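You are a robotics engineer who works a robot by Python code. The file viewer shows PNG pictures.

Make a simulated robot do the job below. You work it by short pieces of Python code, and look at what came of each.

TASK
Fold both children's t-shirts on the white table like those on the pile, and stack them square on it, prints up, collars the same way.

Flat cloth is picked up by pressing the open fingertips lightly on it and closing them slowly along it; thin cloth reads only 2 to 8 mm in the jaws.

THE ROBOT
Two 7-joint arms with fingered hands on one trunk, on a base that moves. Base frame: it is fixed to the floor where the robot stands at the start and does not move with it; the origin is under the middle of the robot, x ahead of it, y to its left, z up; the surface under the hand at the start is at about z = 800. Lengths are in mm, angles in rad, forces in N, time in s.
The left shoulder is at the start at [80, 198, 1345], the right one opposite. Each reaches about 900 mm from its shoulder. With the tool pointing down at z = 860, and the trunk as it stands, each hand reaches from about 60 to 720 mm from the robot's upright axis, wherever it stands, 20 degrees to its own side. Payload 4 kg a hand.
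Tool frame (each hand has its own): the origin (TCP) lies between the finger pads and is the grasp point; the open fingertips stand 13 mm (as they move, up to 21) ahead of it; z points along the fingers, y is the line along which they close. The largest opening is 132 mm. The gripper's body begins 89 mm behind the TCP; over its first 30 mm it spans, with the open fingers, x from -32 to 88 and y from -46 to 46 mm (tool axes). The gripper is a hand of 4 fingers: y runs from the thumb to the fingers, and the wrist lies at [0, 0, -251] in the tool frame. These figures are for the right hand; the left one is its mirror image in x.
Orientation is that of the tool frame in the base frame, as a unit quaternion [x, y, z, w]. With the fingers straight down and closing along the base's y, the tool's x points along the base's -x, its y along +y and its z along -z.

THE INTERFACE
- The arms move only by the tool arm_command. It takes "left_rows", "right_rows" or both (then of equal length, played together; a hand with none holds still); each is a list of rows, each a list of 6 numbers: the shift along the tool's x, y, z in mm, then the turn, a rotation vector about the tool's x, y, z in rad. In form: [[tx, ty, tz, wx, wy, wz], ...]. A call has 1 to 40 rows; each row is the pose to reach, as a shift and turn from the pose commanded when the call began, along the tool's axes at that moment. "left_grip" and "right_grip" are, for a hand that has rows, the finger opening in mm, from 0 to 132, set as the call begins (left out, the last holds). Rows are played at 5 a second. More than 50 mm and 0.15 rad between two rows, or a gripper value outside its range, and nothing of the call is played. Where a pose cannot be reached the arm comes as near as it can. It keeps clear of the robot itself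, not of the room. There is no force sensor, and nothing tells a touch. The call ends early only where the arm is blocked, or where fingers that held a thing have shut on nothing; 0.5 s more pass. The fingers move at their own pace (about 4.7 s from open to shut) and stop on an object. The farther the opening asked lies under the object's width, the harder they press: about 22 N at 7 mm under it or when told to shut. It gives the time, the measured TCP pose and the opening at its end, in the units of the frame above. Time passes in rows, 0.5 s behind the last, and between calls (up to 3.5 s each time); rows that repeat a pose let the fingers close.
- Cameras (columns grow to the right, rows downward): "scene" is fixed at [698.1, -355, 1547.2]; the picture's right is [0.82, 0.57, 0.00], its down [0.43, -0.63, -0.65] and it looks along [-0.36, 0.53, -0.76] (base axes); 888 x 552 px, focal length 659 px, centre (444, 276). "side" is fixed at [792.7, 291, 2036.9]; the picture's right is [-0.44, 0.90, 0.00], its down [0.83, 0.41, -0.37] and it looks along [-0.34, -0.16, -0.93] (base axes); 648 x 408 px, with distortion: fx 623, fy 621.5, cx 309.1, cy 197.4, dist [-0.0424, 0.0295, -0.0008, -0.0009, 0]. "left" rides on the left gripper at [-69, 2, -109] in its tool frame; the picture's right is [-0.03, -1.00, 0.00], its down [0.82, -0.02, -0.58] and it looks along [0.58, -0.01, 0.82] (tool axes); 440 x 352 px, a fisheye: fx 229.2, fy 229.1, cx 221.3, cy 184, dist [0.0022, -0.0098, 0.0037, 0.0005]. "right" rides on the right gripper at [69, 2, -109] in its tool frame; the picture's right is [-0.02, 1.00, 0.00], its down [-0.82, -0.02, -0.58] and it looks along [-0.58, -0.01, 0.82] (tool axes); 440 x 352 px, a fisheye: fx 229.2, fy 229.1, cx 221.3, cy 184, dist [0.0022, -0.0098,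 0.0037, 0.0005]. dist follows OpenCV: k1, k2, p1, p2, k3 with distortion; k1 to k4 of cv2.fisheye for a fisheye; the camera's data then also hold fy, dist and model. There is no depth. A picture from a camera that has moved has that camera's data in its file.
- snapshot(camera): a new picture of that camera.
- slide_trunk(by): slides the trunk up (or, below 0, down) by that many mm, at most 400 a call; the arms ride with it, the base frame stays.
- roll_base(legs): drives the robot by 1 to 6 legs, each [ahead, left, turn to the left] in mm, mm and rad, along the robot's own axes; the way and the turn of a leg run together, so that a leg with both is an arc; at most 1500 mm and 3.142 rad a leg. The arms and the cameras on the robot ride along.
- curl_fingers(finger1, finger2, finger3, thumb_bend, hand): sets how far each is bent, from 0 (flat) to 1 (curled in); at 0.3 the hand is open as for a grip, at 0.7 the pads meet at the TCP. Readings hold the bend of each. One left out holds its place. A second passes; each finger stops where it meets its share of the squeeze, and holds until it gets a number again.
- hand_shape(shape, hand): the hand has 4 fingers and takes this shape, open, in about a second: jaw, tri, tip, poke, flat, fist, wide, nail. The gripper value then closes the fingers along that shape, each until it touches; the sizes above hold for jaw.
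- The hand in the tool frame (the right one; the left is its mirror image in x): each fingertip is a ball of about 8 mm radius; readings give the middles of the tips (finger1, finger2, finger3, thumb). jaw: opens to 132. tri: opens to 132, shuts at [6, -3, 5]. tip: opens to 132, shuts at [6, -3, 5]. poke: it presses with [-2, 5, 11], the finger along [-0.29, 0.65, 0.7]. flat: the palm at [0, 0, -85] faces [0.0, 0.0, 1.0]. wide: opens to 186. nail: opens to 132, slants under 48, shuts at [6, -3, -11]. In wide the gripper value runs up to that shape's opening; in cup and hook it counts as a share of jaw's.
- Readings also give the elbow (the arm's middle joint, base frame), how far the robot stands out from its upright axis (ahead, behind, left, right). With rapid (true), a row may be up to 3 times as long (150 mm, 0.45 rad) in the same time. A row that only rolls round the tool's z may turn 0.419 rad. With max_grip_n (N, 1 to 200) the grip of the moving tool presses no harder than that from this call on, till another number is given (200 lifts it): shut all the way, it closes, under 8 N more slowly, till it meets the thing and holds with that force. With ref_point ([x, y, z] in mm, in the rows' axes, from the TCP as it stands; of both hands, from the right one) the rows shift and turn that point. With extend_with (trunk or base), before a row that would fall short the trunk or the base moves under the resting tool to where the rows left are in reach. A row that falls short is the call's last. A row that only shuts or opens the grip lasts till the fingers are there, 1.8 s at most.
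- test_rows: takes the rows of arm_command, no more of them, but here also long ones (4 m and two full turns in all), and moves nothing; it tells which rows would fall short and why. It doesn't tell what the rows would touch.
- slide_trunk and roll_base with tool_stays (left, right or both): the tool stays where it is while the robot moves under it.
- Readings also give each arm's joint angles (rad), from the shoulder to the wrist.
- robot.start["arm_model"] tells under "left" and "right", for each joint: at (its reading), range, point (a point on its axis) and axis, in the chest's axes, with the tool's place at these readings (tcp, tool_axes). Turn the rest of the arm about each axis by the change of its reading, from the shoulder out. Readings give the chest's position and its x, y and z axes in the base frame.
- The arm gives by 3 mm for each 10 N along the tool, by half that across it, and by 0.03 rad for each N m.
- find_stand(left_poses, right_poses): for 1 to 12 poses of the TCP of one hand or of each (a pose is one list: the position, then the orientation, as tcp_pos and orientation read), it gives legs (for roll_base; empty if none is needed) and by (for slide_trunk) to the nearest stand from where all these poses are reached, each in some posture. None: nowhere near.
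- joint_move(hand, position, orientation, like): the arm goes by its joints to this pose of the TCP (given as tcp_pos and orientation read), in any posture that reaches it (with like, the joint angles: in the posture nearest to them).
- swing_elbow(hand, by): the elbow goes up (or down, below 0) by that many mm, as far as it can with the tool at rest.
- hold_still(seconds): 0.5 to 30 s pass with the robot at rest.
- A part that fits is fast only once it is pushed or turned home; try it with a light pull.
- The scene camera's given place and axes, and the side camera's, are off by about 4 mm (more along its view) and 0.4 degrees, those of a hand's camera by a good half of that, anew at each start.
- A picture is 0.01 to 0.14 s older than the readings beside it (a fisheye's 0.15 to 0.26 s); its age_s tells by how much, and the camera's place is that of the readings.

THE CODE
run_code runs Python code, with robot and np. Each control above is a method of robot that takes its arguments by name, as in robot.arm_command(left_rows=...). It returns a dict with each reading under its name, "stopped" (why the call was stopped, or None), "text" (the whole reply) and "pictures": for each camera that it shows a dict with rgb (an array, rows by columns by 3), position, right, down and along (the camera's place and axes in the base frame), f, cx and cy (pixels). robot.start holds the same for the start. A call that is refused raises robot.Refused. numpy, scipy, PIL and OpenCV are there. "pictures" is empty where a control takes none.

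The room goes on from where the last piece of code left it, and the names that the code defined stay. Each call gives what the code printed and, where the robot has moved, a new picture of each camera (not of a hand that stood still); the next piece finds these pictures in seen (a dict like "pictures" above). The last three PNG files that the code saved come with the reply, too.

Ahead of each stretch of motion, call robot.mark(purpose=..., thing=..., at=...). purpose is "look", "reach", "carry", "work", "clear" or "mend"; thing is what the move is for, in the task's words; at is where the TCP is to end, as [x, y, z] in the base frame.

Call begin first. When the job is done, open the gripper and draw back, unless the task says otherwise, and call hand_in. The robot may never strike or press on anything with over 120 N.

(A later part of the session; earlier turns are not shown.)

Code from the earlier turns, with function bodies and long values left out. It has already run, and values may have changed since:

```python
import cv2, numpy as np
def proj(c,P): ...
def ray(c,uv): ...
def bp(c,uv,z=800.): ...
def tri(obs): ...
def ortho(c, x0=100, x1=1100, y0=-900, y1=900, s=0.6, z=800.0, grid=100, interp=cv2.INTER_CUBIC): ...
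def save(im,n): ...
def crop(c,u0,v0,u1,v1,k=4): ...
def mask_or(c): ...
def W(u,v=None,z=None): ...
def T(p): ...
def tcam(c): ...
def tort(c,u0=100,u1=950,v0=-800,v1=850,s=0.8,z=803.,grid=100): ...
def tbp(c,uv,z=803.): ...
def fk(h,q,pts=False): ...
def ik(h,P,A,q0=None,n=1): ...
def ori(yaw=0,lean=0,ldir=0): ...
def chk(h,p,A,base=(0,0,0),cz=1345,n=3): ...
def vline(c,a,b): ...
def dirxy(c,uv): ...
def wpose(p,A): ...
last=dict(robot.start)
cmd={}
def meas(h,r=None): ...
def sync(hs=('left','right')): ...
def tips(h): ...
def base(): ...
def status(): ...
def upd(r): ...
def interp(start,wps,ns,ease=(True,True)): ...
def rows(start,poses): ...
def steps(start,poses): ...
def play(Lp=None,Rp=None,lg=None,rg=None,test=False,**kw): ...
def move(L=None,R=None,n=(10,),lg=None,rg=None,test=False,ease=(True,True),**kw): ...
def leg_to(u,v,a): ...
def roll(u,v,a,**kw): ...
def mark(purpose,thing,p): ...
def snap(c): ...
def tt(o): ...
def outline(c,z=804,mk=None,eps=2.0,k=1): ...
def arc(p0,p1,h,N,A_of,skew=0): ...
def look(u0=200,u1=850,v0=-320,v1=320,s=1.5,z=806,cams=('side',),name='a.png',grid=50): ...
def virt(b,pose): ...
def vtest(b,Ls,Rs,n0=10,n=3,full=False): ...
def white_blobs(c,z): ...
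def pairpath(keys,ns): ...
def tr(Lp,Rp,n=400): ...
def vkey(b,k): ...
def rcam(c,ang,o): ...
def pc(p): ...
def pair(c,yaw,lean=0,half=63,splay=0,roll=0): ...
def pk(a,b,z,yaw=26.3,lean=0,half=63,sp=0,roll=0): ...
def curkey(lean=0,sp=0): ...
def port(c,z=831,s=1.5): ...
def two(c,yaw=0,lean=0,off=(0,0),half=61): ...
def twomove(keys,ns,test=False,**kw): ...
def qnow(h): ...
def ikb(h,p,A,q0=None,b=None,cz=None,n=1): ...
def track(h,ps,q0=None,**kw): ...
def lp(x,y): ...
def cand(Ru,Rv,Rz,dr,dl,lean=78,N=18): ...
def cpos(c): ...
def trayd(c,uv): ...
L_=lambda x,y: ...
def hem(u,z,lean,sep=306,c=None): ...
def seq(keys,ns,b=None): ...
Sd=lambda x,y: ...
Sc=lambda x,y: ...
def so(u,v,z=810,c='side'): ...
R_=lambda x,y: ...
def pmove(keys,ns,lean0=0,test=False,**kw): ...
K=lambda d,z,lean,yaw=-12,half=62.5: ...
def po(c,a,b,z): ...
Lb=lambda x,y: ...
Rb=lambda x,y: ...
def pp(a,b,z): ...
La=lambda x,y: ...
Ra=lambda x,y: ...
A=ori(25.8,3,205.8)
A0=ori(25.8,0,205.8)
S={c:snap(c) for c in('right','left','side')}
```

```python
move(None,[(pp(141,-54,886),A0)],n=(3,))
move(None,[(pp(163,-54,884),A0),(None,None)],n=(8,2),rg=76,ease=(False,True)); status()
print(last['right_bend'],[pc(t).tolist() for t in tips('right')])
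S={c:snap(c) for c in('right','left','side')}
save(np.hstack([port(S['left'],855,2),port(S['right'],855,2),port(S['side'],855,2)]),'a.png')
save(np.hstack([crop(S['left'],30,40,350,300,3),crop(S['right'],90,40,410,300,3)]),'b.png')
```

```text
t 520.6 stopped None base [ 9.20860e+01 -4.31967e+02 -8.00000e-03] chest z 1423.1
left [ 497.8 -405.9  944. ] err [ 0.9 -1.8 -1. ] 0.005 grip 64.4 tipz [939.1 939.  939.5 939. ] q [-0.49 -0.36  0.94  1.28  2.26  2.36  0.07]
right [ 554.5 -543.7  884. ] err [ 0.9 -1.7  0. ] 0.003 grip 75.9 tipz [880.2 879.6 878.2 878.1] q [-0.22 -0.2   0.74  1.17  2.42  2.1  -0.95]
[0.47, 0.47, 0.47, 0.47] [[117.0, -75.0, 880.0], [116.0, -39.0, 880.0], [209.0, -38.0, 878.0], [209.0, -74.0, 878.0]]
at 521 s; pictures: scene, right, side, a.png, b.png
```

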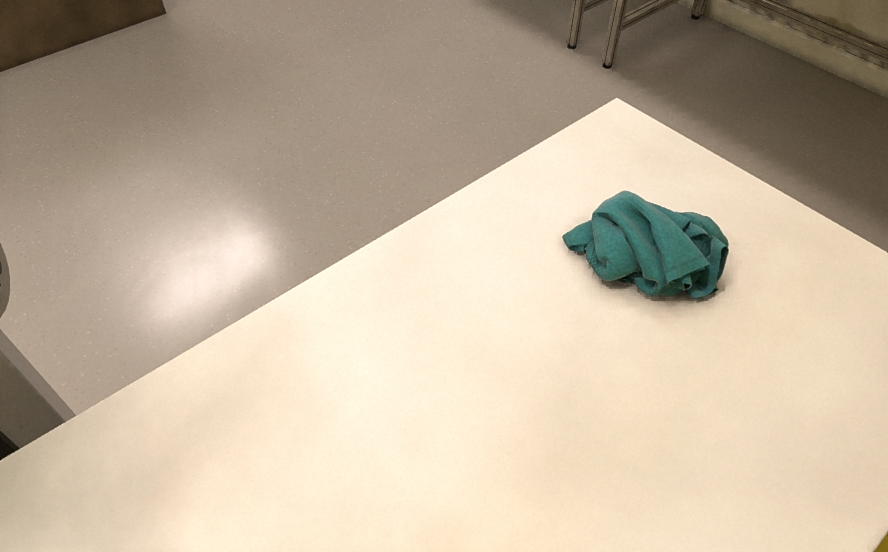

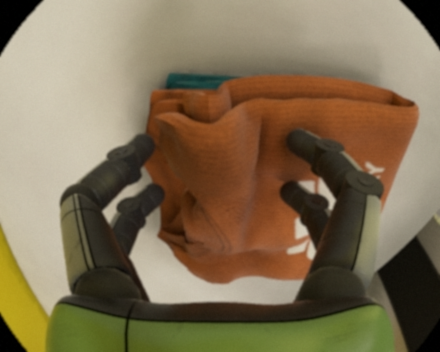

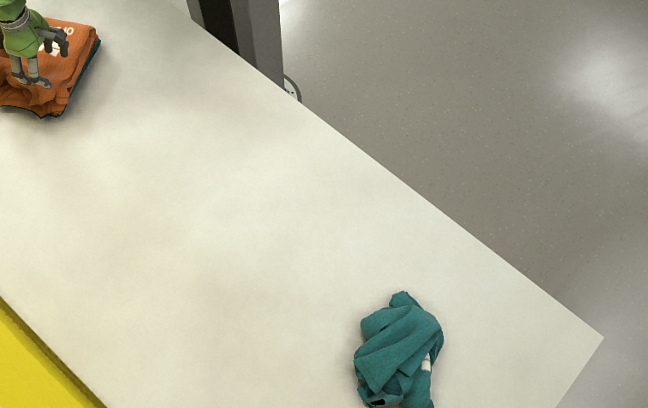

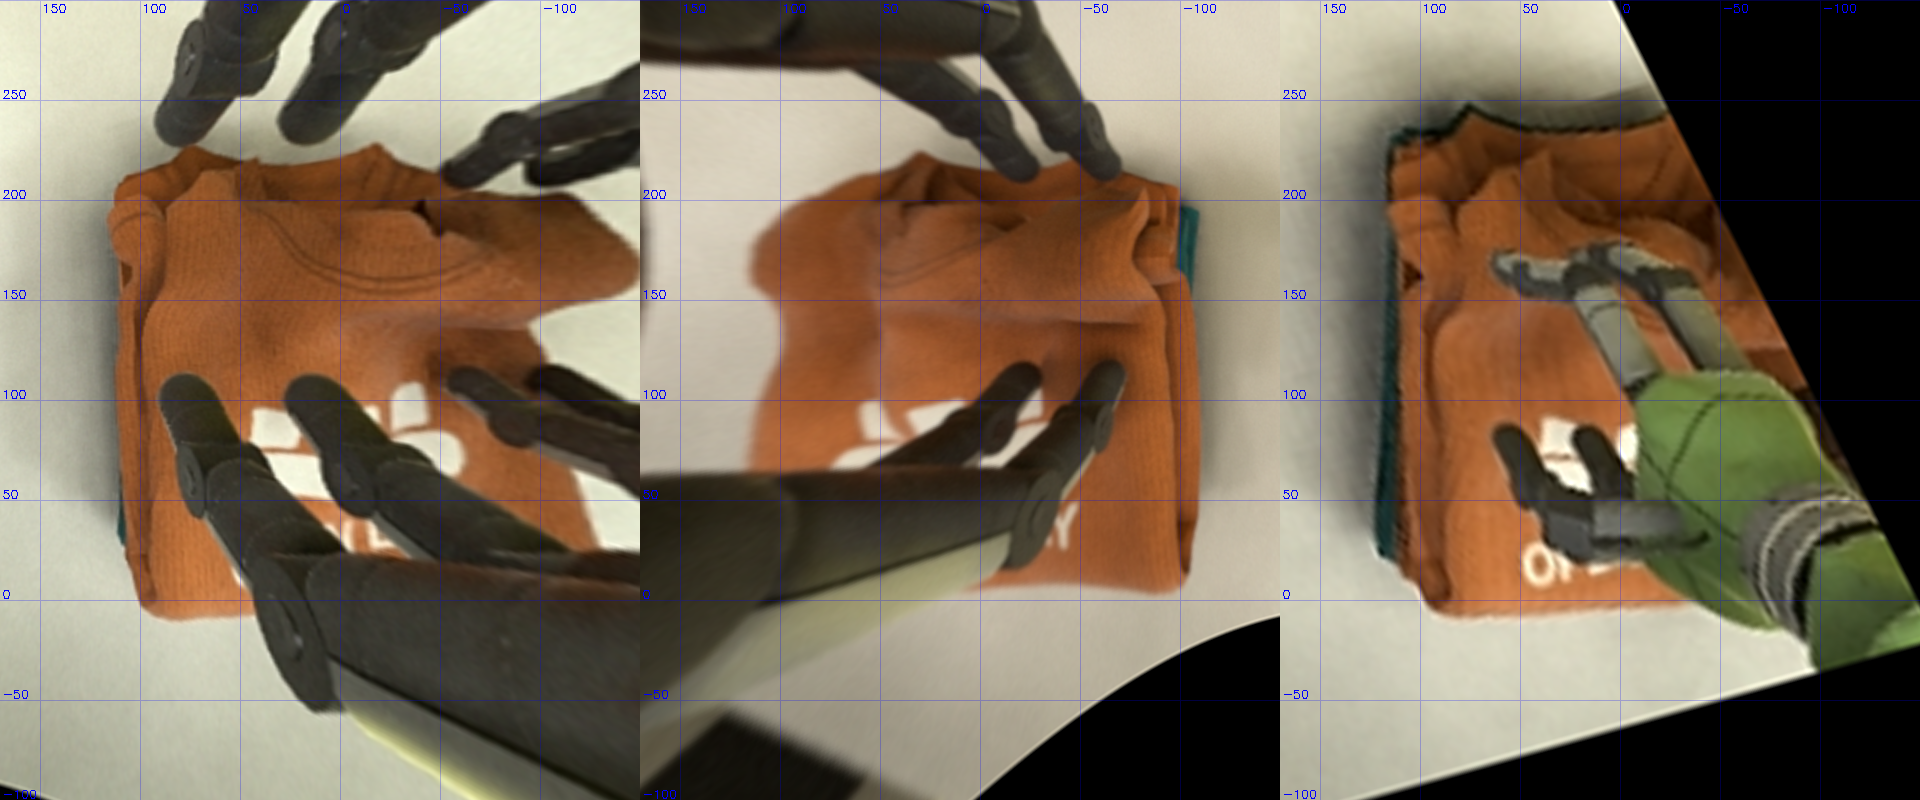

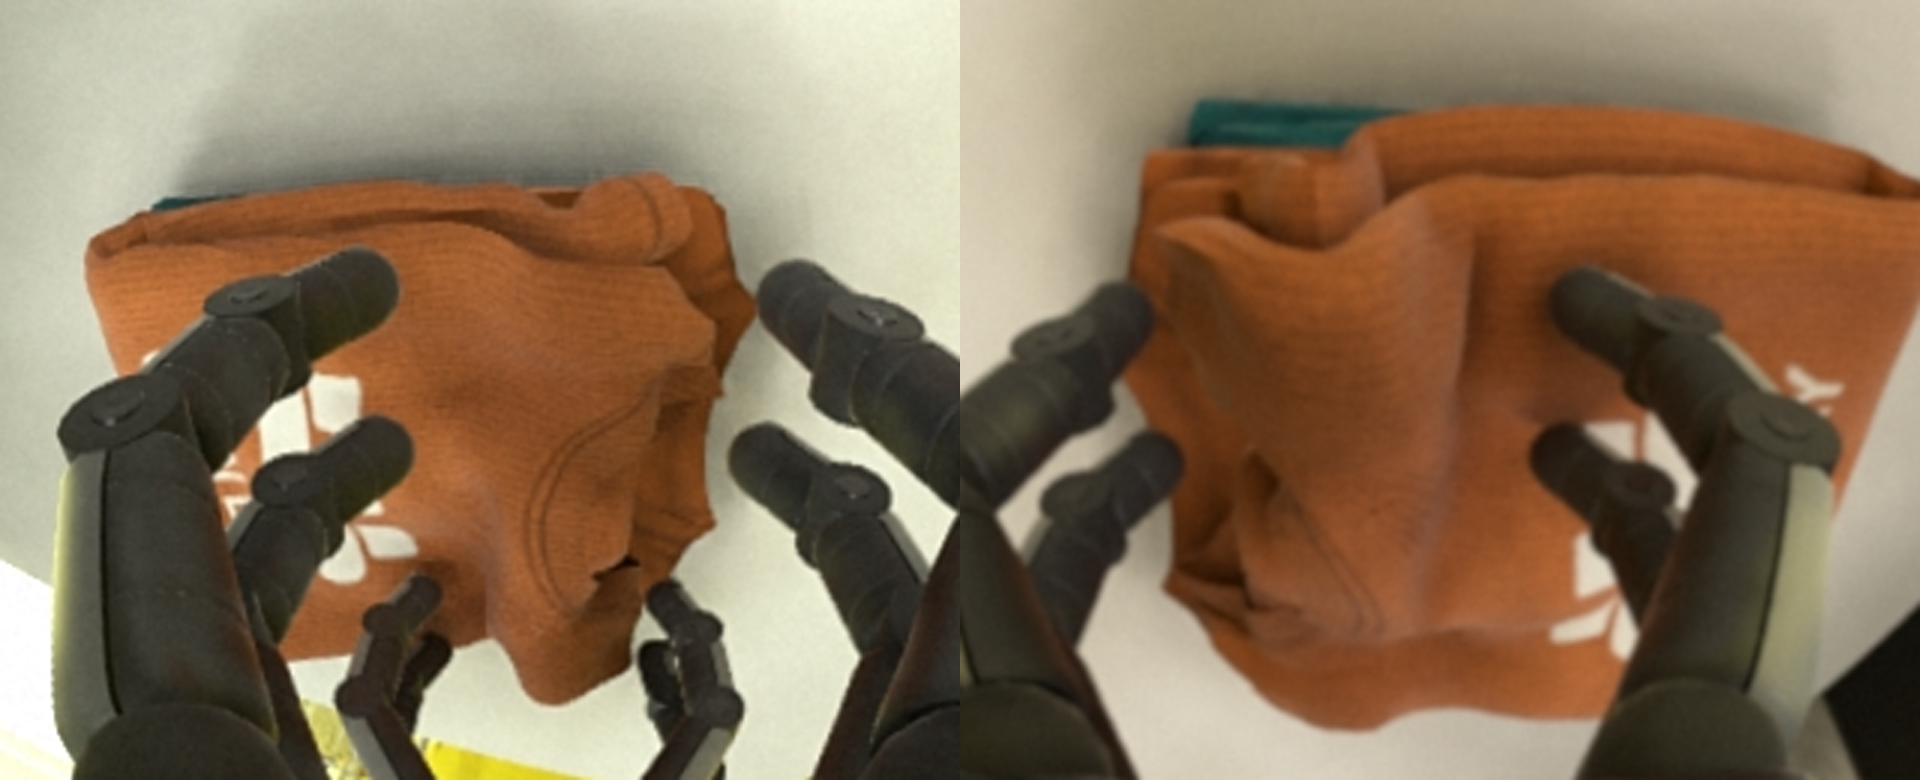

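```python
import linecache
status()
```

```text
t 520.6 stopped None base [ 9.20860e+01 -4.31967e+02 -8.00000e-03] chest z 1423.1
left [ 497.8 -405.9  944. ] err [ 0.9 -1.8 -1. ] 0.005 grip 64.4 tipz [939.1 939.  939.5 939. ] q [-0.49 -0.36  0.94  1.28  2.26  2.36  0.07]
right [ 554.5 -543.7  884. ] err [ 0.9 -1.7  0. ] 0.003 grip 75.9 tipz [880.2 879.6 878.2 878.1] q [-0.22 -0.2   0.74  1.17  2.42  2.1  -0.95]
at 521 s; pictures: none, as the robot has not moved
```

```python
s=snap('side'); l=snap('left'); r_=snap('right')
save(cv2.resize(s['rgb'],None,fx=2,fy=2,interpolation=cv2.INTER_CUBIC),'a.png')
save(np.hstack([cv2.resize(l['rgb'],None,fx=2,fy=2,interpolation=cv2.INTER_CUBIC),cv2.resize(r_['rgb'],None,fx=2,fy=2,interpolation=cv2.INTER_CUBIC)]),'b.png')
save(cv2.resize(snap('scene')['rgb'],None,fx=1.5,fy=1.5,interpolation=cv2.INTER_CUBIC),'c.png')
```

```text
at 521 s; pictures: a.png, b.png, c.png
```

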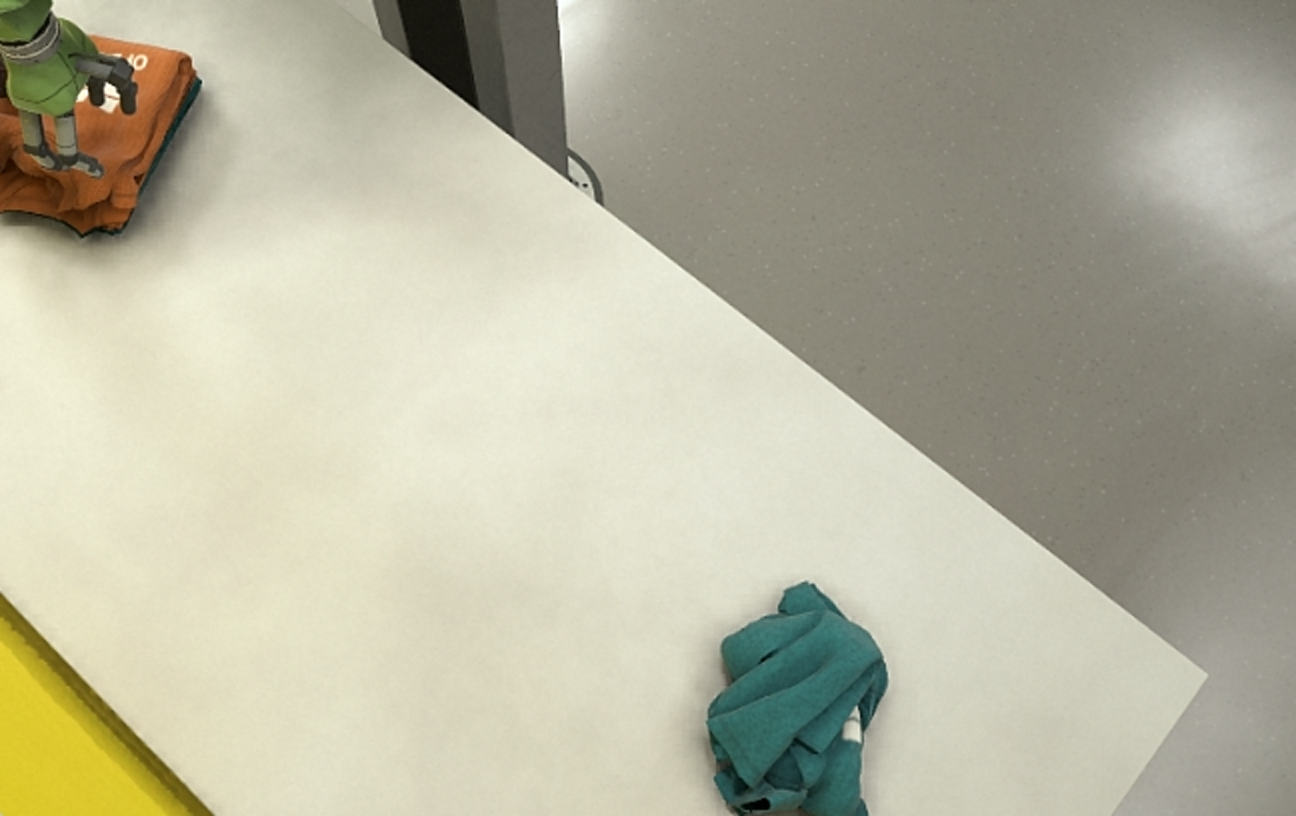

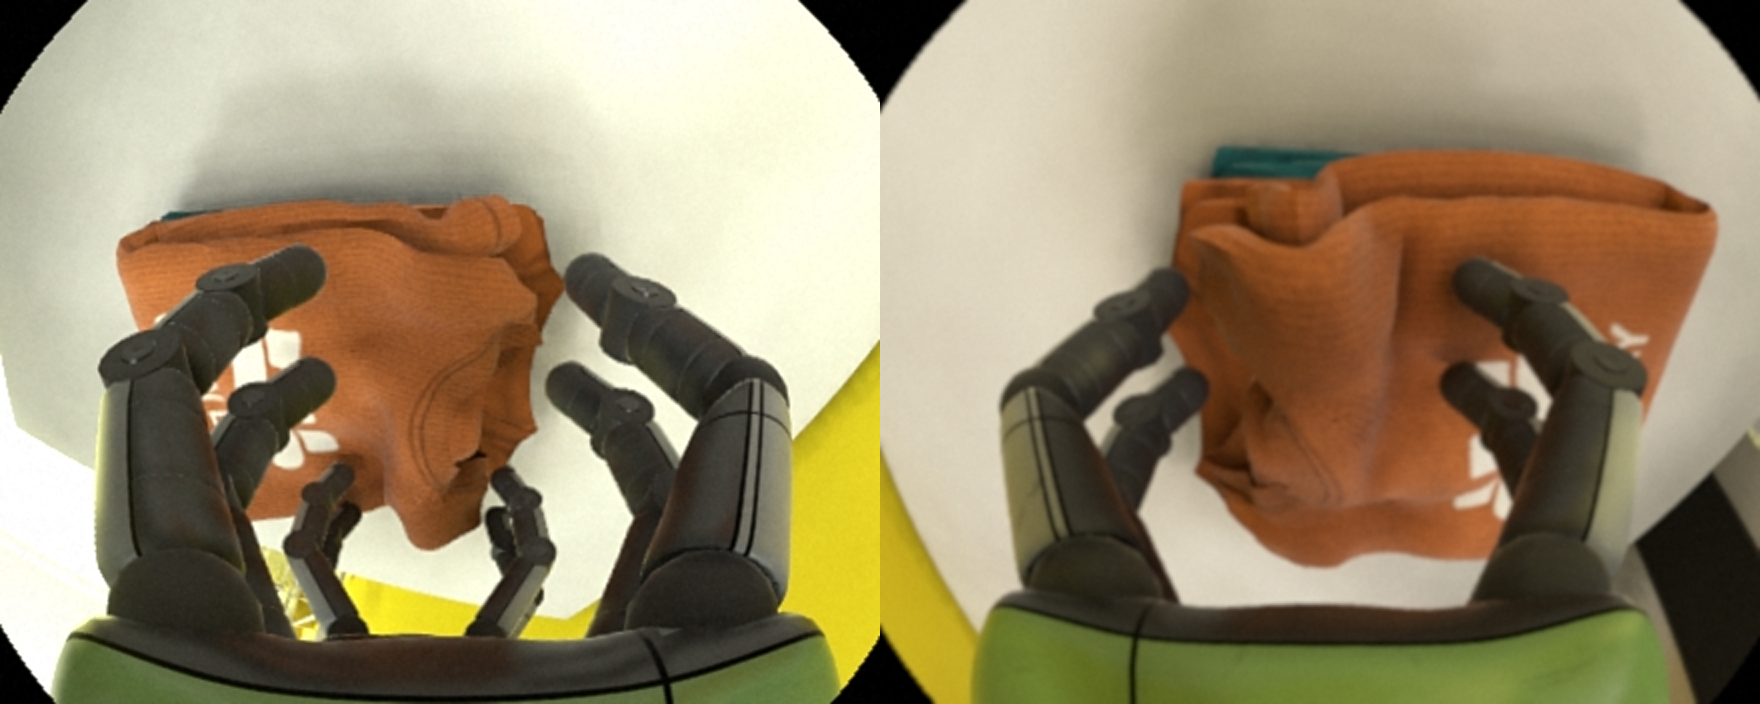

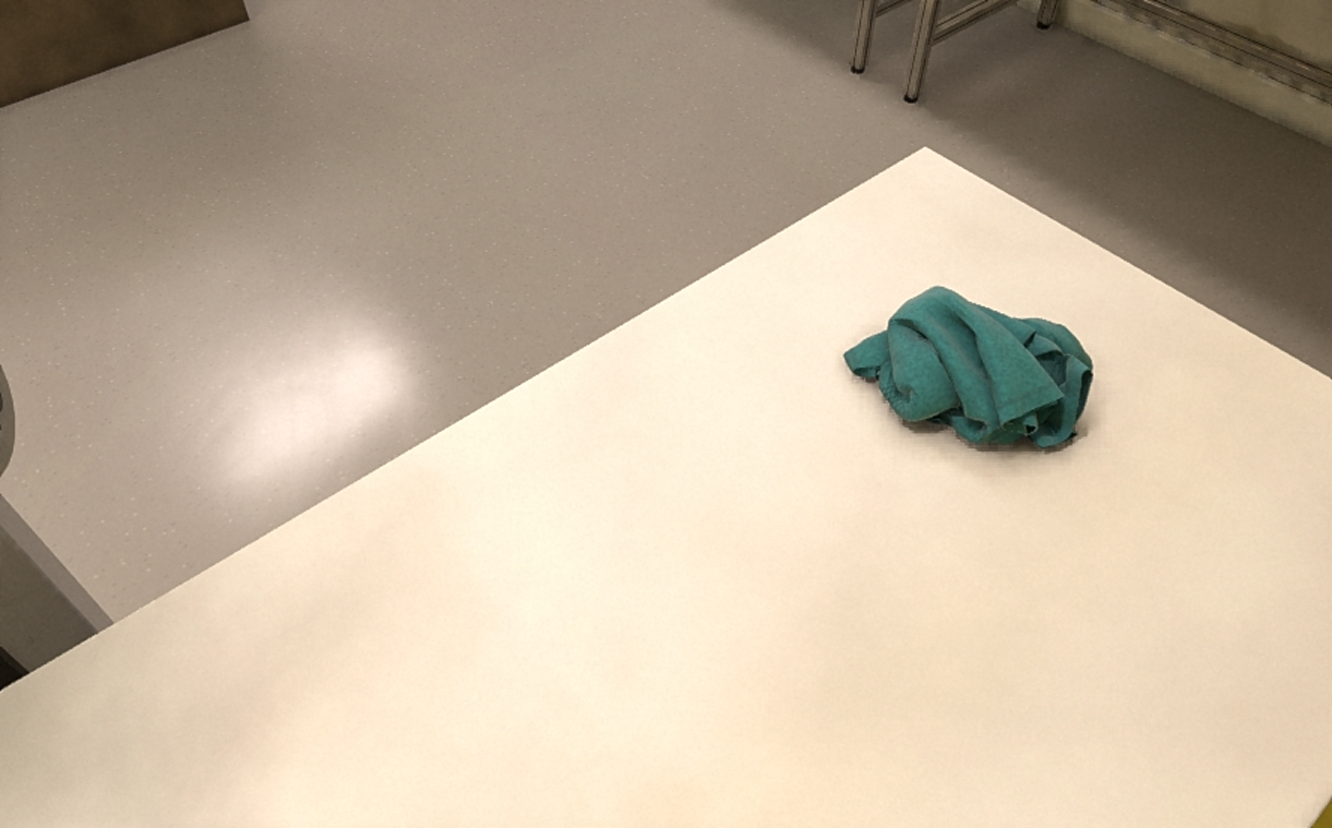

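```python
save(crop(l,140,80,320,290,5),'a.png')
save(crop(r_,120,60,320,300,5),'b.png')
save(crop(s,0,0,130,130,7),'c.png')
print(pc(T(l['position'])),pc(T(r_['position'])))
for h in('left','right'): print([pc(t).tolist() for t in tips(h)])
```

```text
[ 166.  162. 1052.] [ 163. -127.  993.]
[[130.0, 111.0, 939.0], [130.0, 74.0, 939.0], [210.0, 75.0, 940.0], [210.0, 112.0, 939.0]]
[[117.0, -75.0, 880.0], [116.0, -39.0, 880.0], [209.0, -38.0, 878.0], [209.0, -74.0, 878.0]]
at 521 s; pictures: a.png, b.png, c.png
```

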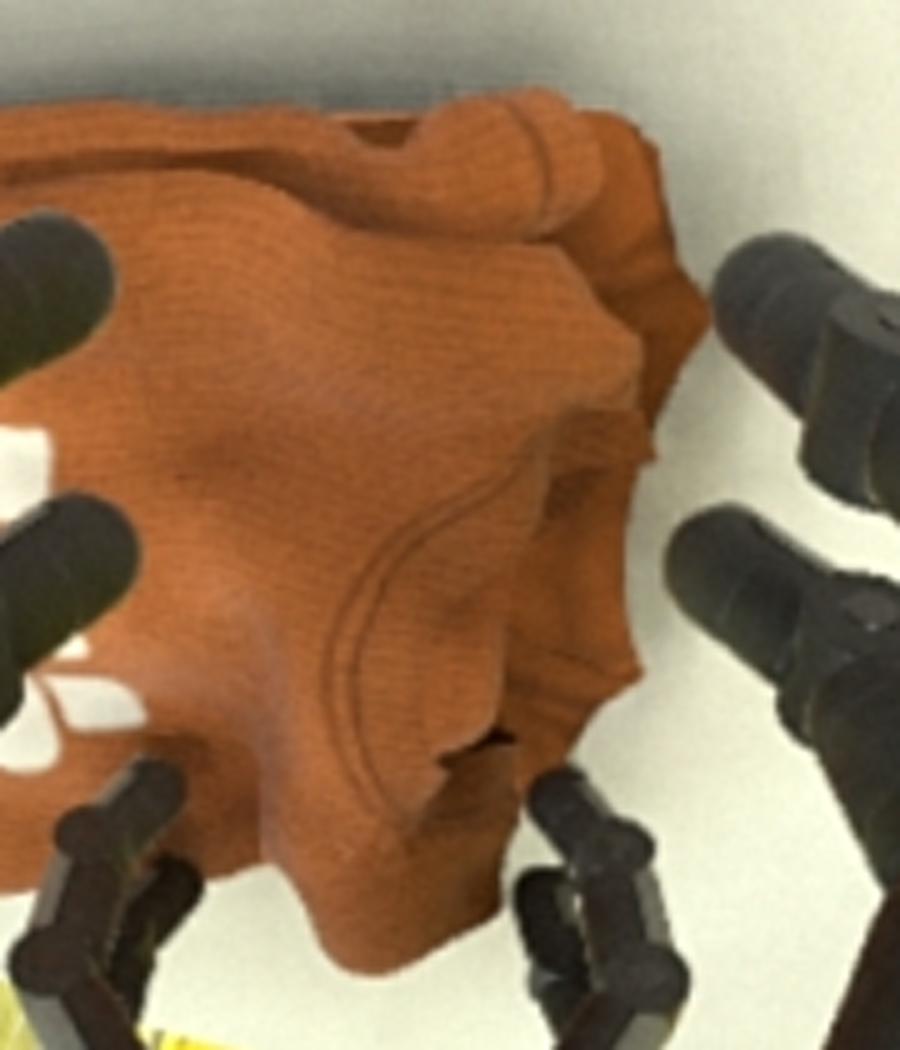

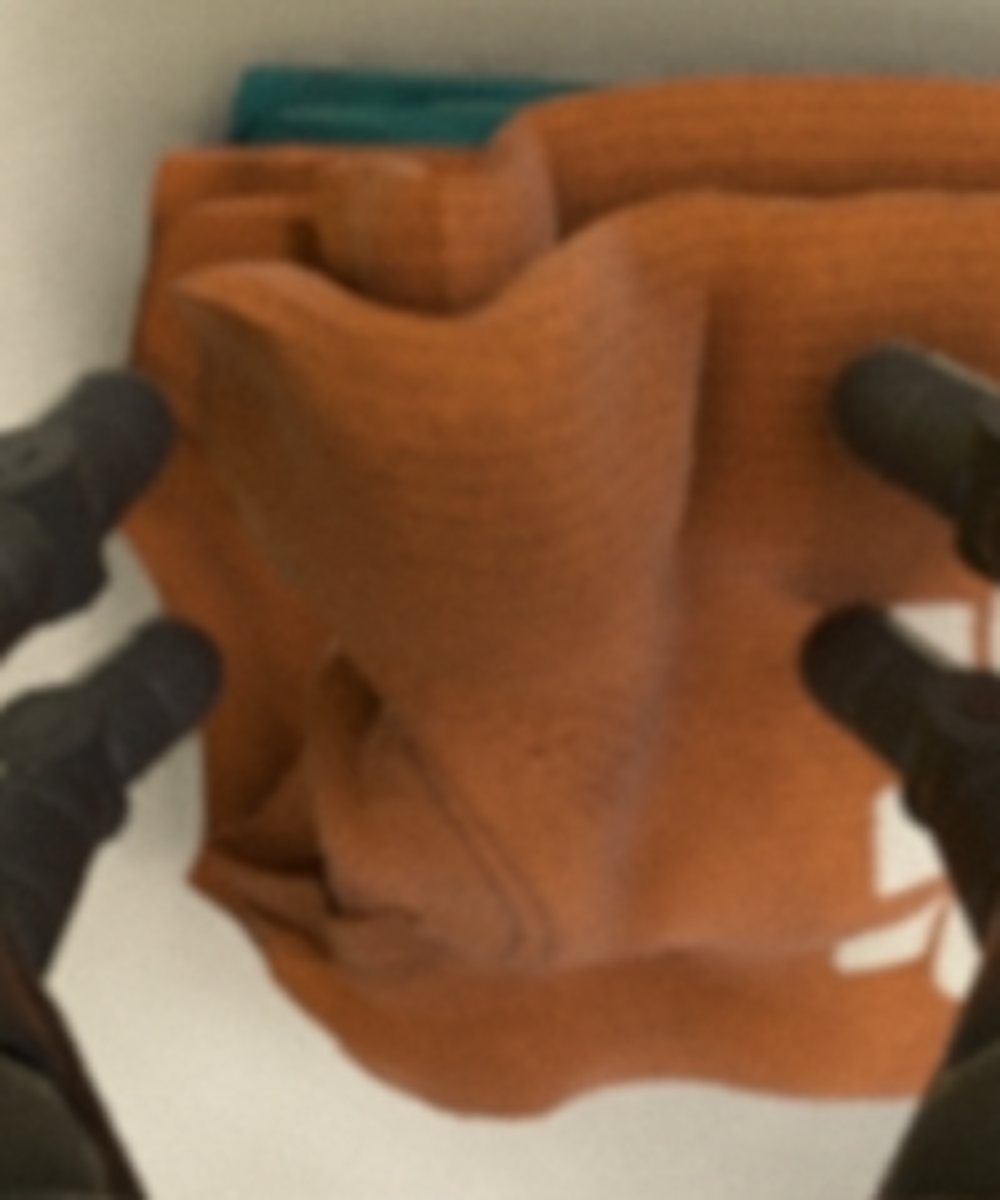

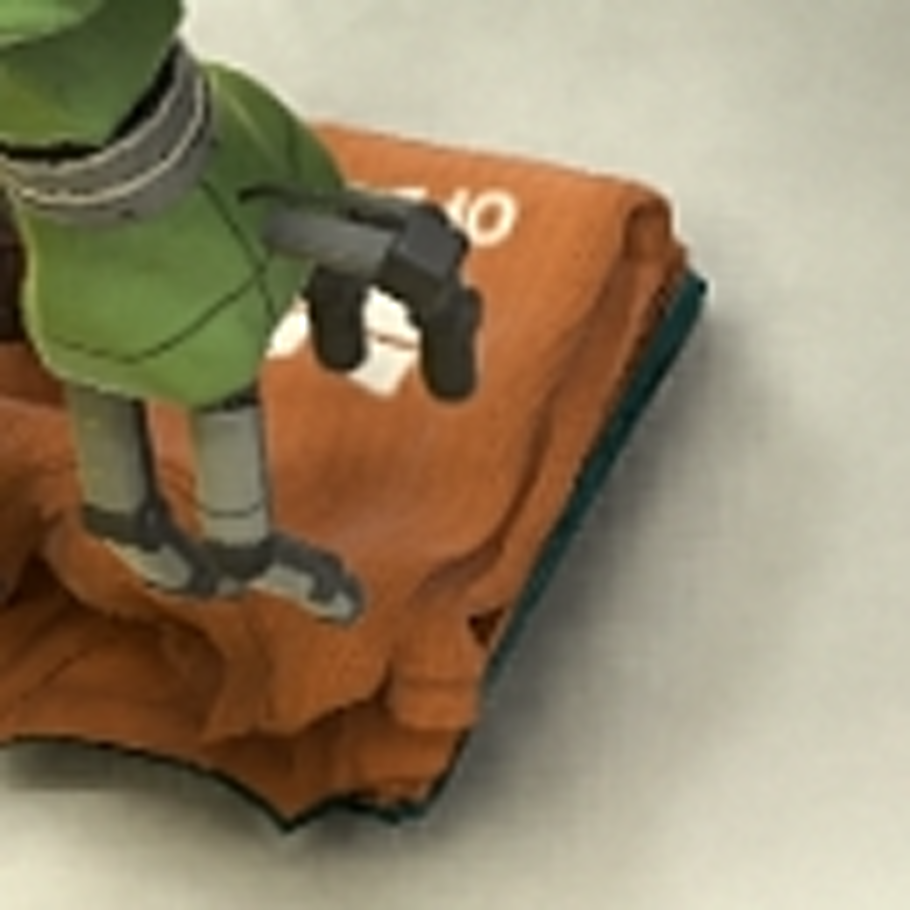

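```python
print(last['left_elbow'] if 'left_elbow' in last else [k for k in last])
A=ori(25.8)
Lk=[(pp(90,60,915),A),(pp(50,28,880),A),(pp(48,25,858.5),A)]
Rk=[(pp(165,-57,884),A),(pp(170,-58,874),A),(pp(173,-58,865),A)]
Lp=interp(cmd['left'],Lk,(5,4,5)); Rp=interp(cmd['right'],Rk,(5,4,5))
print(tr(Lp,Rp),steps(cmd['left'],Lp))
for h in('left','right'): print(h,pc(T(last[h+'_elbow'])))
```

```text
[155.0, -312.0, 1145.0]
left hand would fall short: row 7, 8, 9, 10, 11, 12, 13, 14 (row 7: the arm would meet the other arm; short by 4.0 mm and 0.0 rad (np.float64(22.38235420790383), 0.0)
left [ -11.  337. 1145.]
right [-138.   12. 1132.]
at 521 s; pictures: scene, side
```

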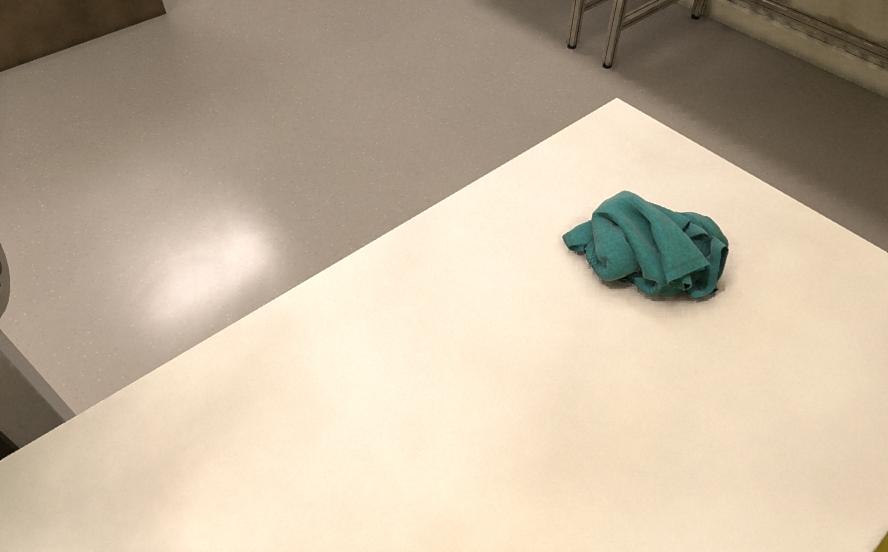

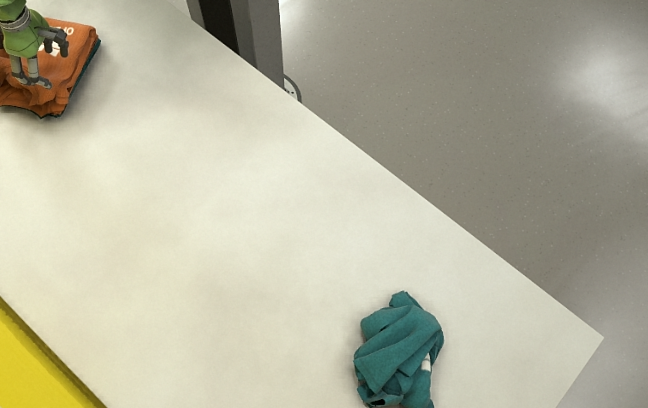

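```python
A=ori(25.8); AL=ori(25.8,24,25.8-90)
def lowtip(A,op):
    y=op/2+8; P=np.array([[18,y,5],[-18,y,5],[-18,-y,5],[18,-y,5]])@A.T
    return P
print(lowtip(AL,30).round(1))
dz=-(lowtip(AL,30)[:,2].min())+8
zc=847-2.5+dz; print(zc)
Lk=[(pp(85,45,915),ori(25.8,17,25.8-90)),(pp(48,4,zc+18),AL),(pp(46,2,zc),AL)]
Rk=[(pp(165,-57,884),A),(pp(170,-58,874),A),(pp(173,-58,865),A)]
Lp=interp(cmd['left'],Lk,(5,4,5)); Rp=interp(cmd['right'],Rk,(5,4,5))
R2=interp(Rp[-1],[(pp(288,-58,863),A)],(14,))
print(tr(Lp,Rp),steps(cmd['left'],Lp)); print(tr(Lp+[Lp[-1]]*14,Rp+R2))
```

```text
[[-12.7 -26.6   2.8]
 [-27.    3.  -11.9]
 [ 14.4  23.  -11.9]
 [ 28.7  -6.6   2.8]]
864.3889868635774
every row is in reach (np.float64(25.054516204455503), 0.07411746248907974)
every row is in reach
at 521 s; pictures: scene, side
```

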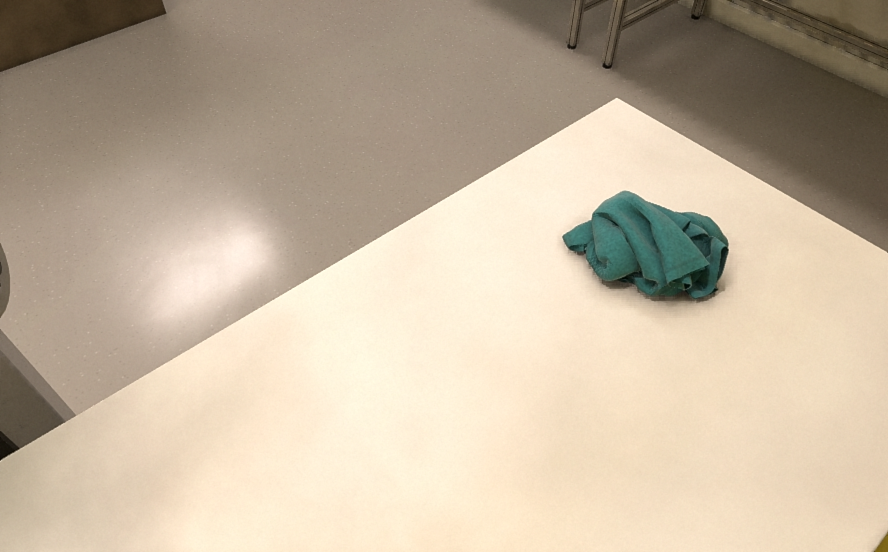

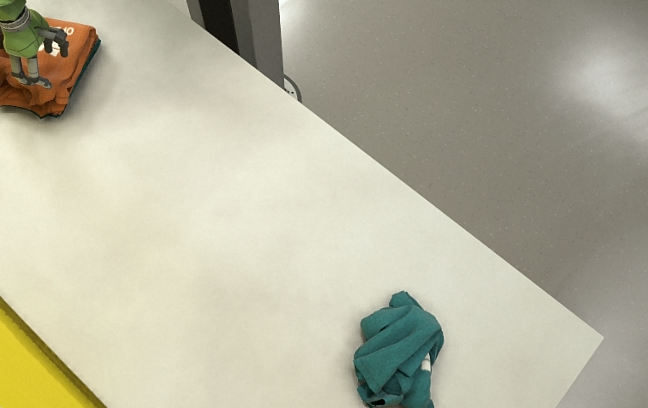

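```python
mark('mend','orange t-shirt: pin it and smooth out the ridge at its collar end',Rk[-1][0])
play(Lp,Rp,lg=30); status()
for h in('left','right'): print([pc(t).tolist() for t in tips(h)])
l=snap('left'); r_=snap('right')
save(np.hstack([crop(l,100,40,340,320,3),crop(r_,100,40,340,320,3)]),'a.png')
```

```text
t 523.9 stopped None base [ 9.20860e+01 -4.31967e+02 -8.00000e-03] chest z 1423.2
left [ 426.4 -541.7  867. ] err [ 2.6 -1.   2.6] 0.009 grip 30.0 tipz [854.7 869.2 869.4 855.5] q [-0.81 -0.39  0.52  1.53  2.82  1.5   0.82]
right [ 565.1 -542.7  865.1] err [ 0.8 -1.2  0.1] 0.003 grip 75.9 tipz [861.3 860.7 859.3 859.2] q [-0.22 -0.13  0.66  1.11  2.47  2.02 -0.91]
[[27.0, 14.0, 855.0], [26.0, -18.0, 869.0], [71.0, -18.0, 869.0], [70.0, 16.0, 855.0]]
[[127.0, -78.0, 861.0], [126.0, -42.0, 861.0], [219.0, -41.0, 859.0], [219.0, -77.0, 859.0]]
at 524 s; pictures: scene, right, left, side, a.png
```

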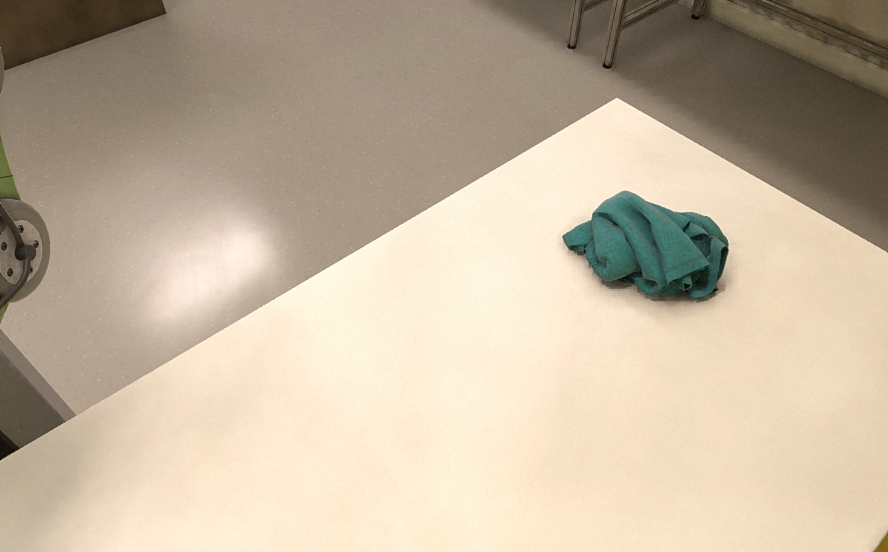

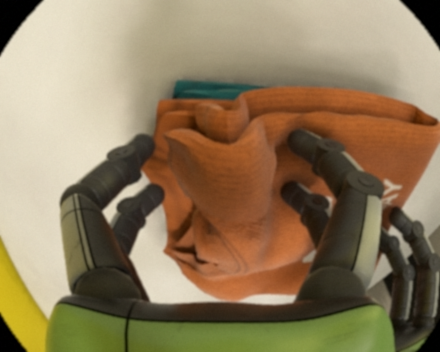

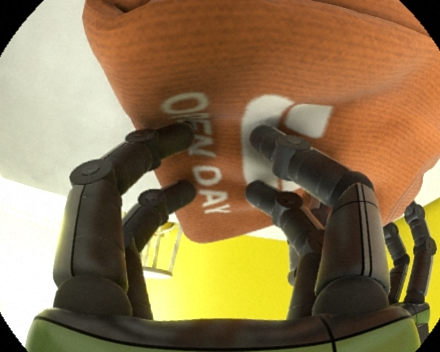

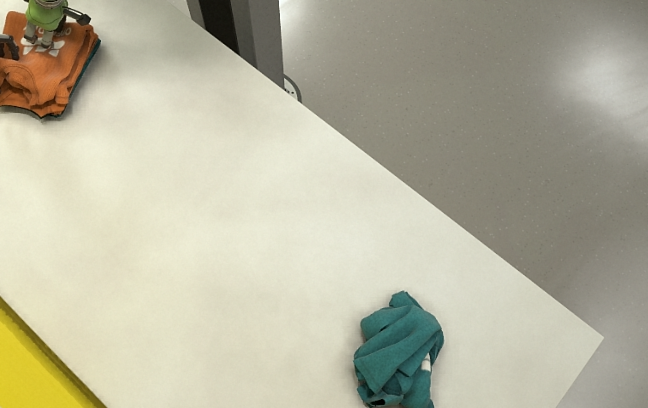

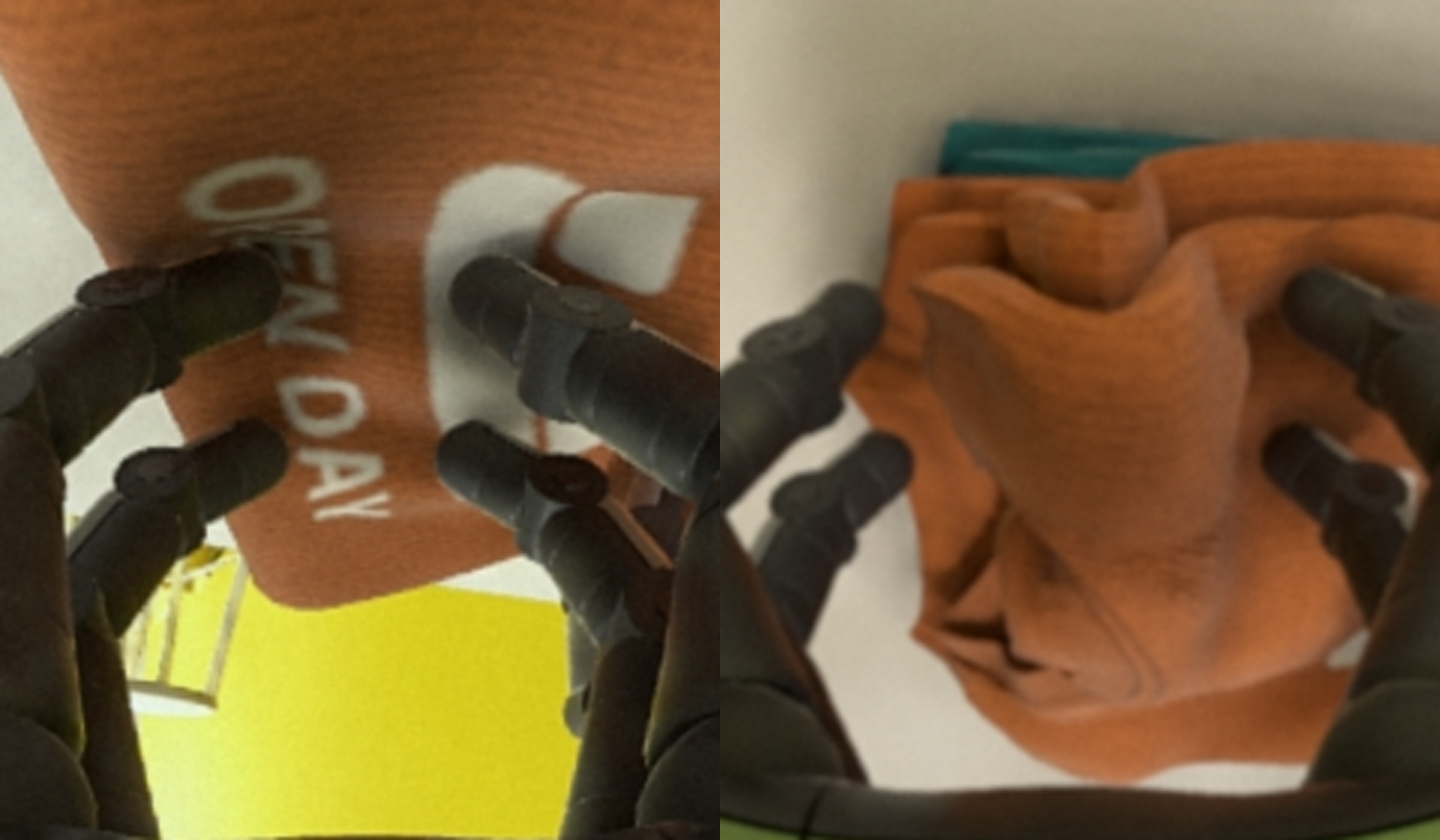

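```python
mark('mend','orange t-shirt: smooth the ridge out forward',pp(285,-57,864))
move(R=[(pp(222,-57,865),A)],n=(7,),ease=(True,False)); status()
l=snap('left'); r_=snap('right'); s=snap('side')
save(np.hstack([crop(r_,150,40,440,320,3),crop(s,0,0,140,140,6)]),'a.png')
```

```text
t 525.8 stopped None base [ 9.19900e+01 -4.31993e+02 -8.00000e-03] chest z 1423.1
left [ 426.5 -542.1  867.3] err [ 2.7 -1.3  2.9] 0.008 grip 30.0 tipz [854.7 869.5 869.8 855.9] q [-0.81 -0.39  0.51  1.54  2.82  1.5   0.82]
right [ 608.2 -521.   864.9] err [-0.1 -1.2 -0.1] 0.006 grip 76.9 tipz [860.6 859.5 859.  858.8] q [-0.25  0.08  0.57  0.95  2.5   1.96 -0.85]
at 526 s; pictures: scene, right, side, a.png
```

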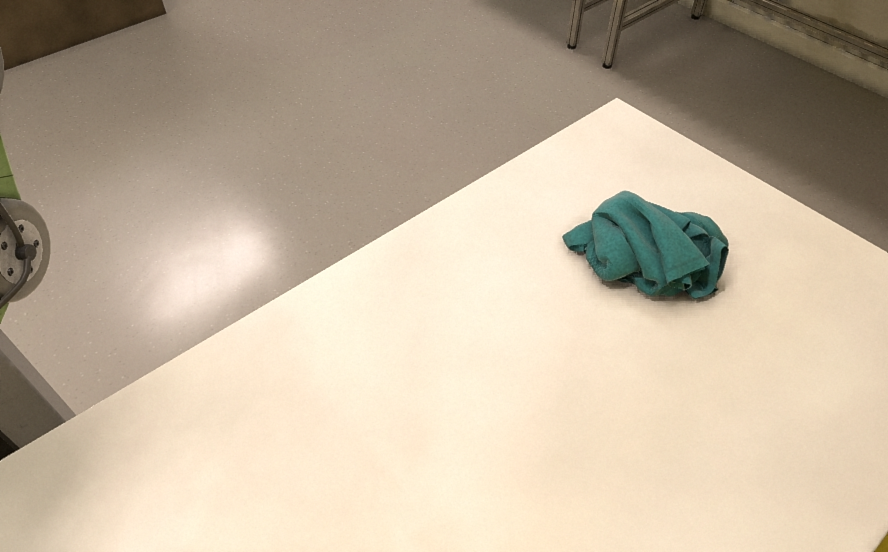

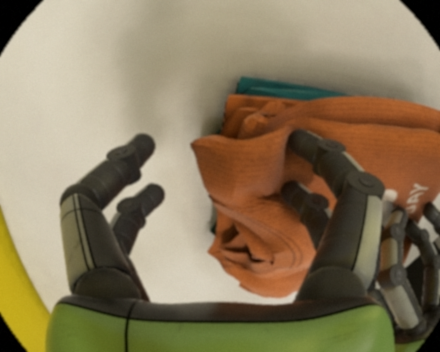

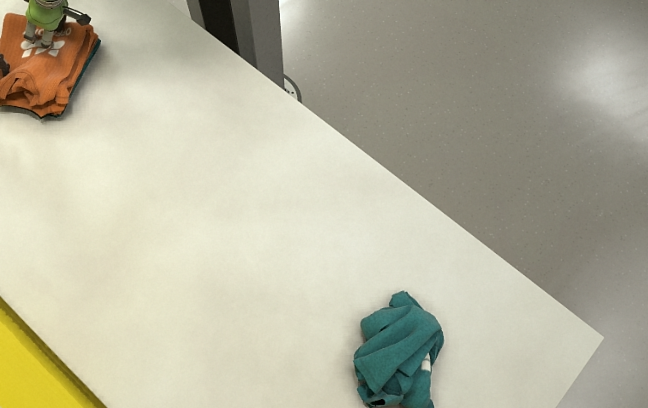

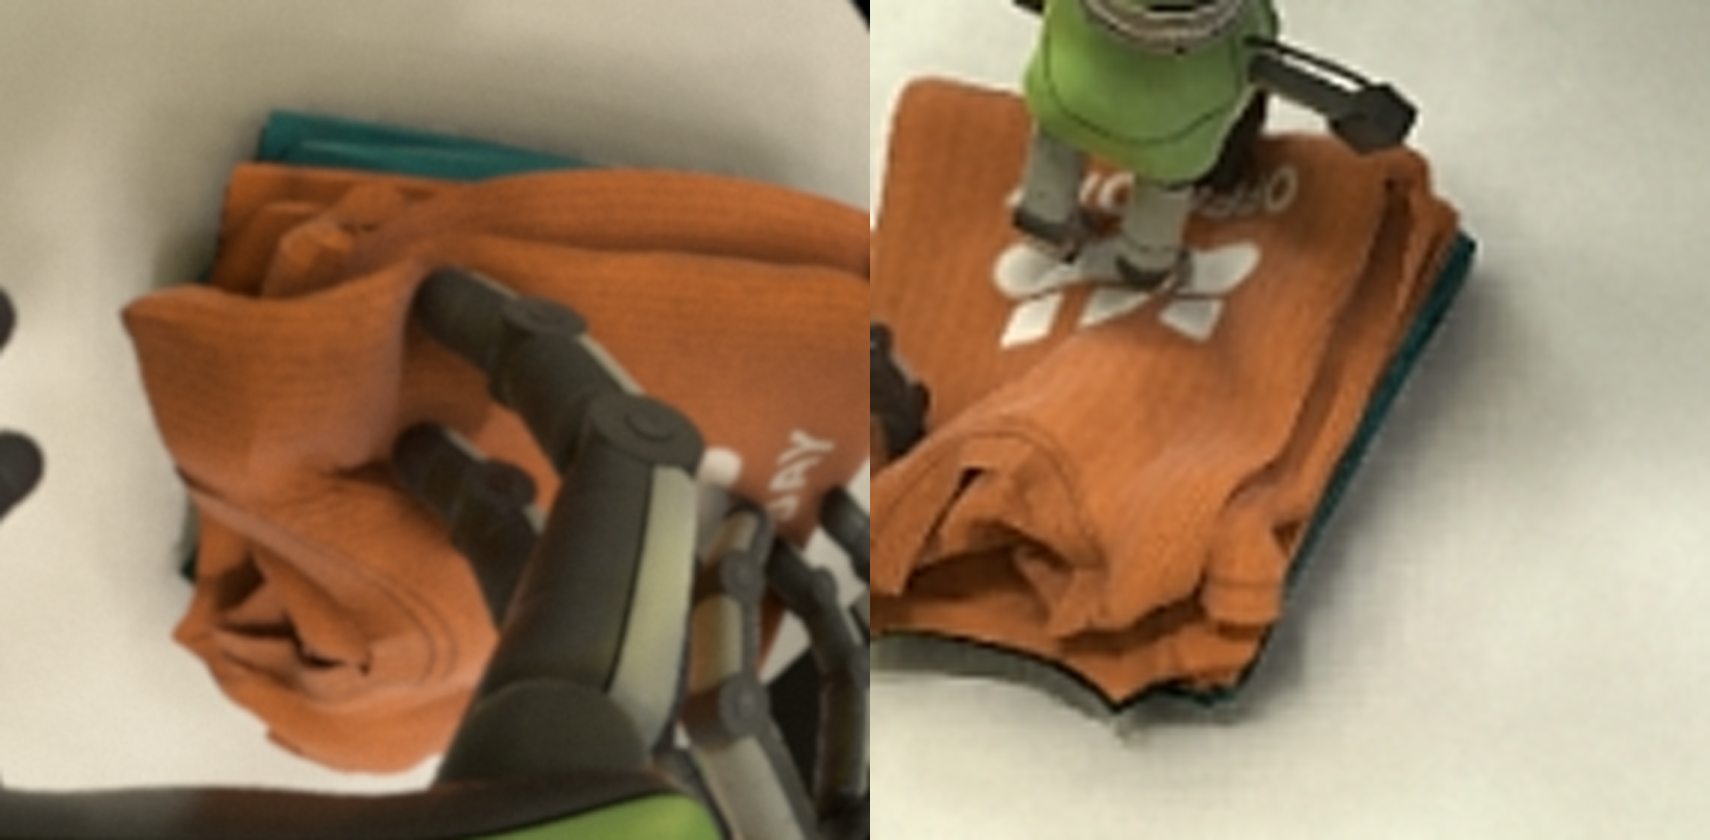

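```python
move(R=[(pp(262,-56,864),A),(pp(292,-55,862),A)],n=(6,5),ease=(False,True)); status()
l=snap('left'); r_=snap('right'); s=snap('side')
save(np.hstack([crop(r_,150,40,440,320,3),crop(s,0,0,140,140,6)]),'a.png')
```

```text
t 529.7 stopped None base [ 9.20860e+01 -4.31967e+02 -8.00000e-03] chest z 1423.1
left [ 427.5 -543.2  867.2] err [ 3.7 -2.4  2.8] 0.011 grip 31.4 tipz [855.1 869.4 869.8 855.5] q [-0.82 -0.39  0.51  1.54  2.83  1.49  0.82]
right [ 670.7 -490.1  862.4] err [-0.2 -1.7  0.4] 0.006 grip 74.2 tipz [857.1 857.2 856.5 856.4] q [-0.28  0.44  0.36  0.69  2.58  1.79 -0.74]
at 530 s; pictures: scene, right, side, a.png
```

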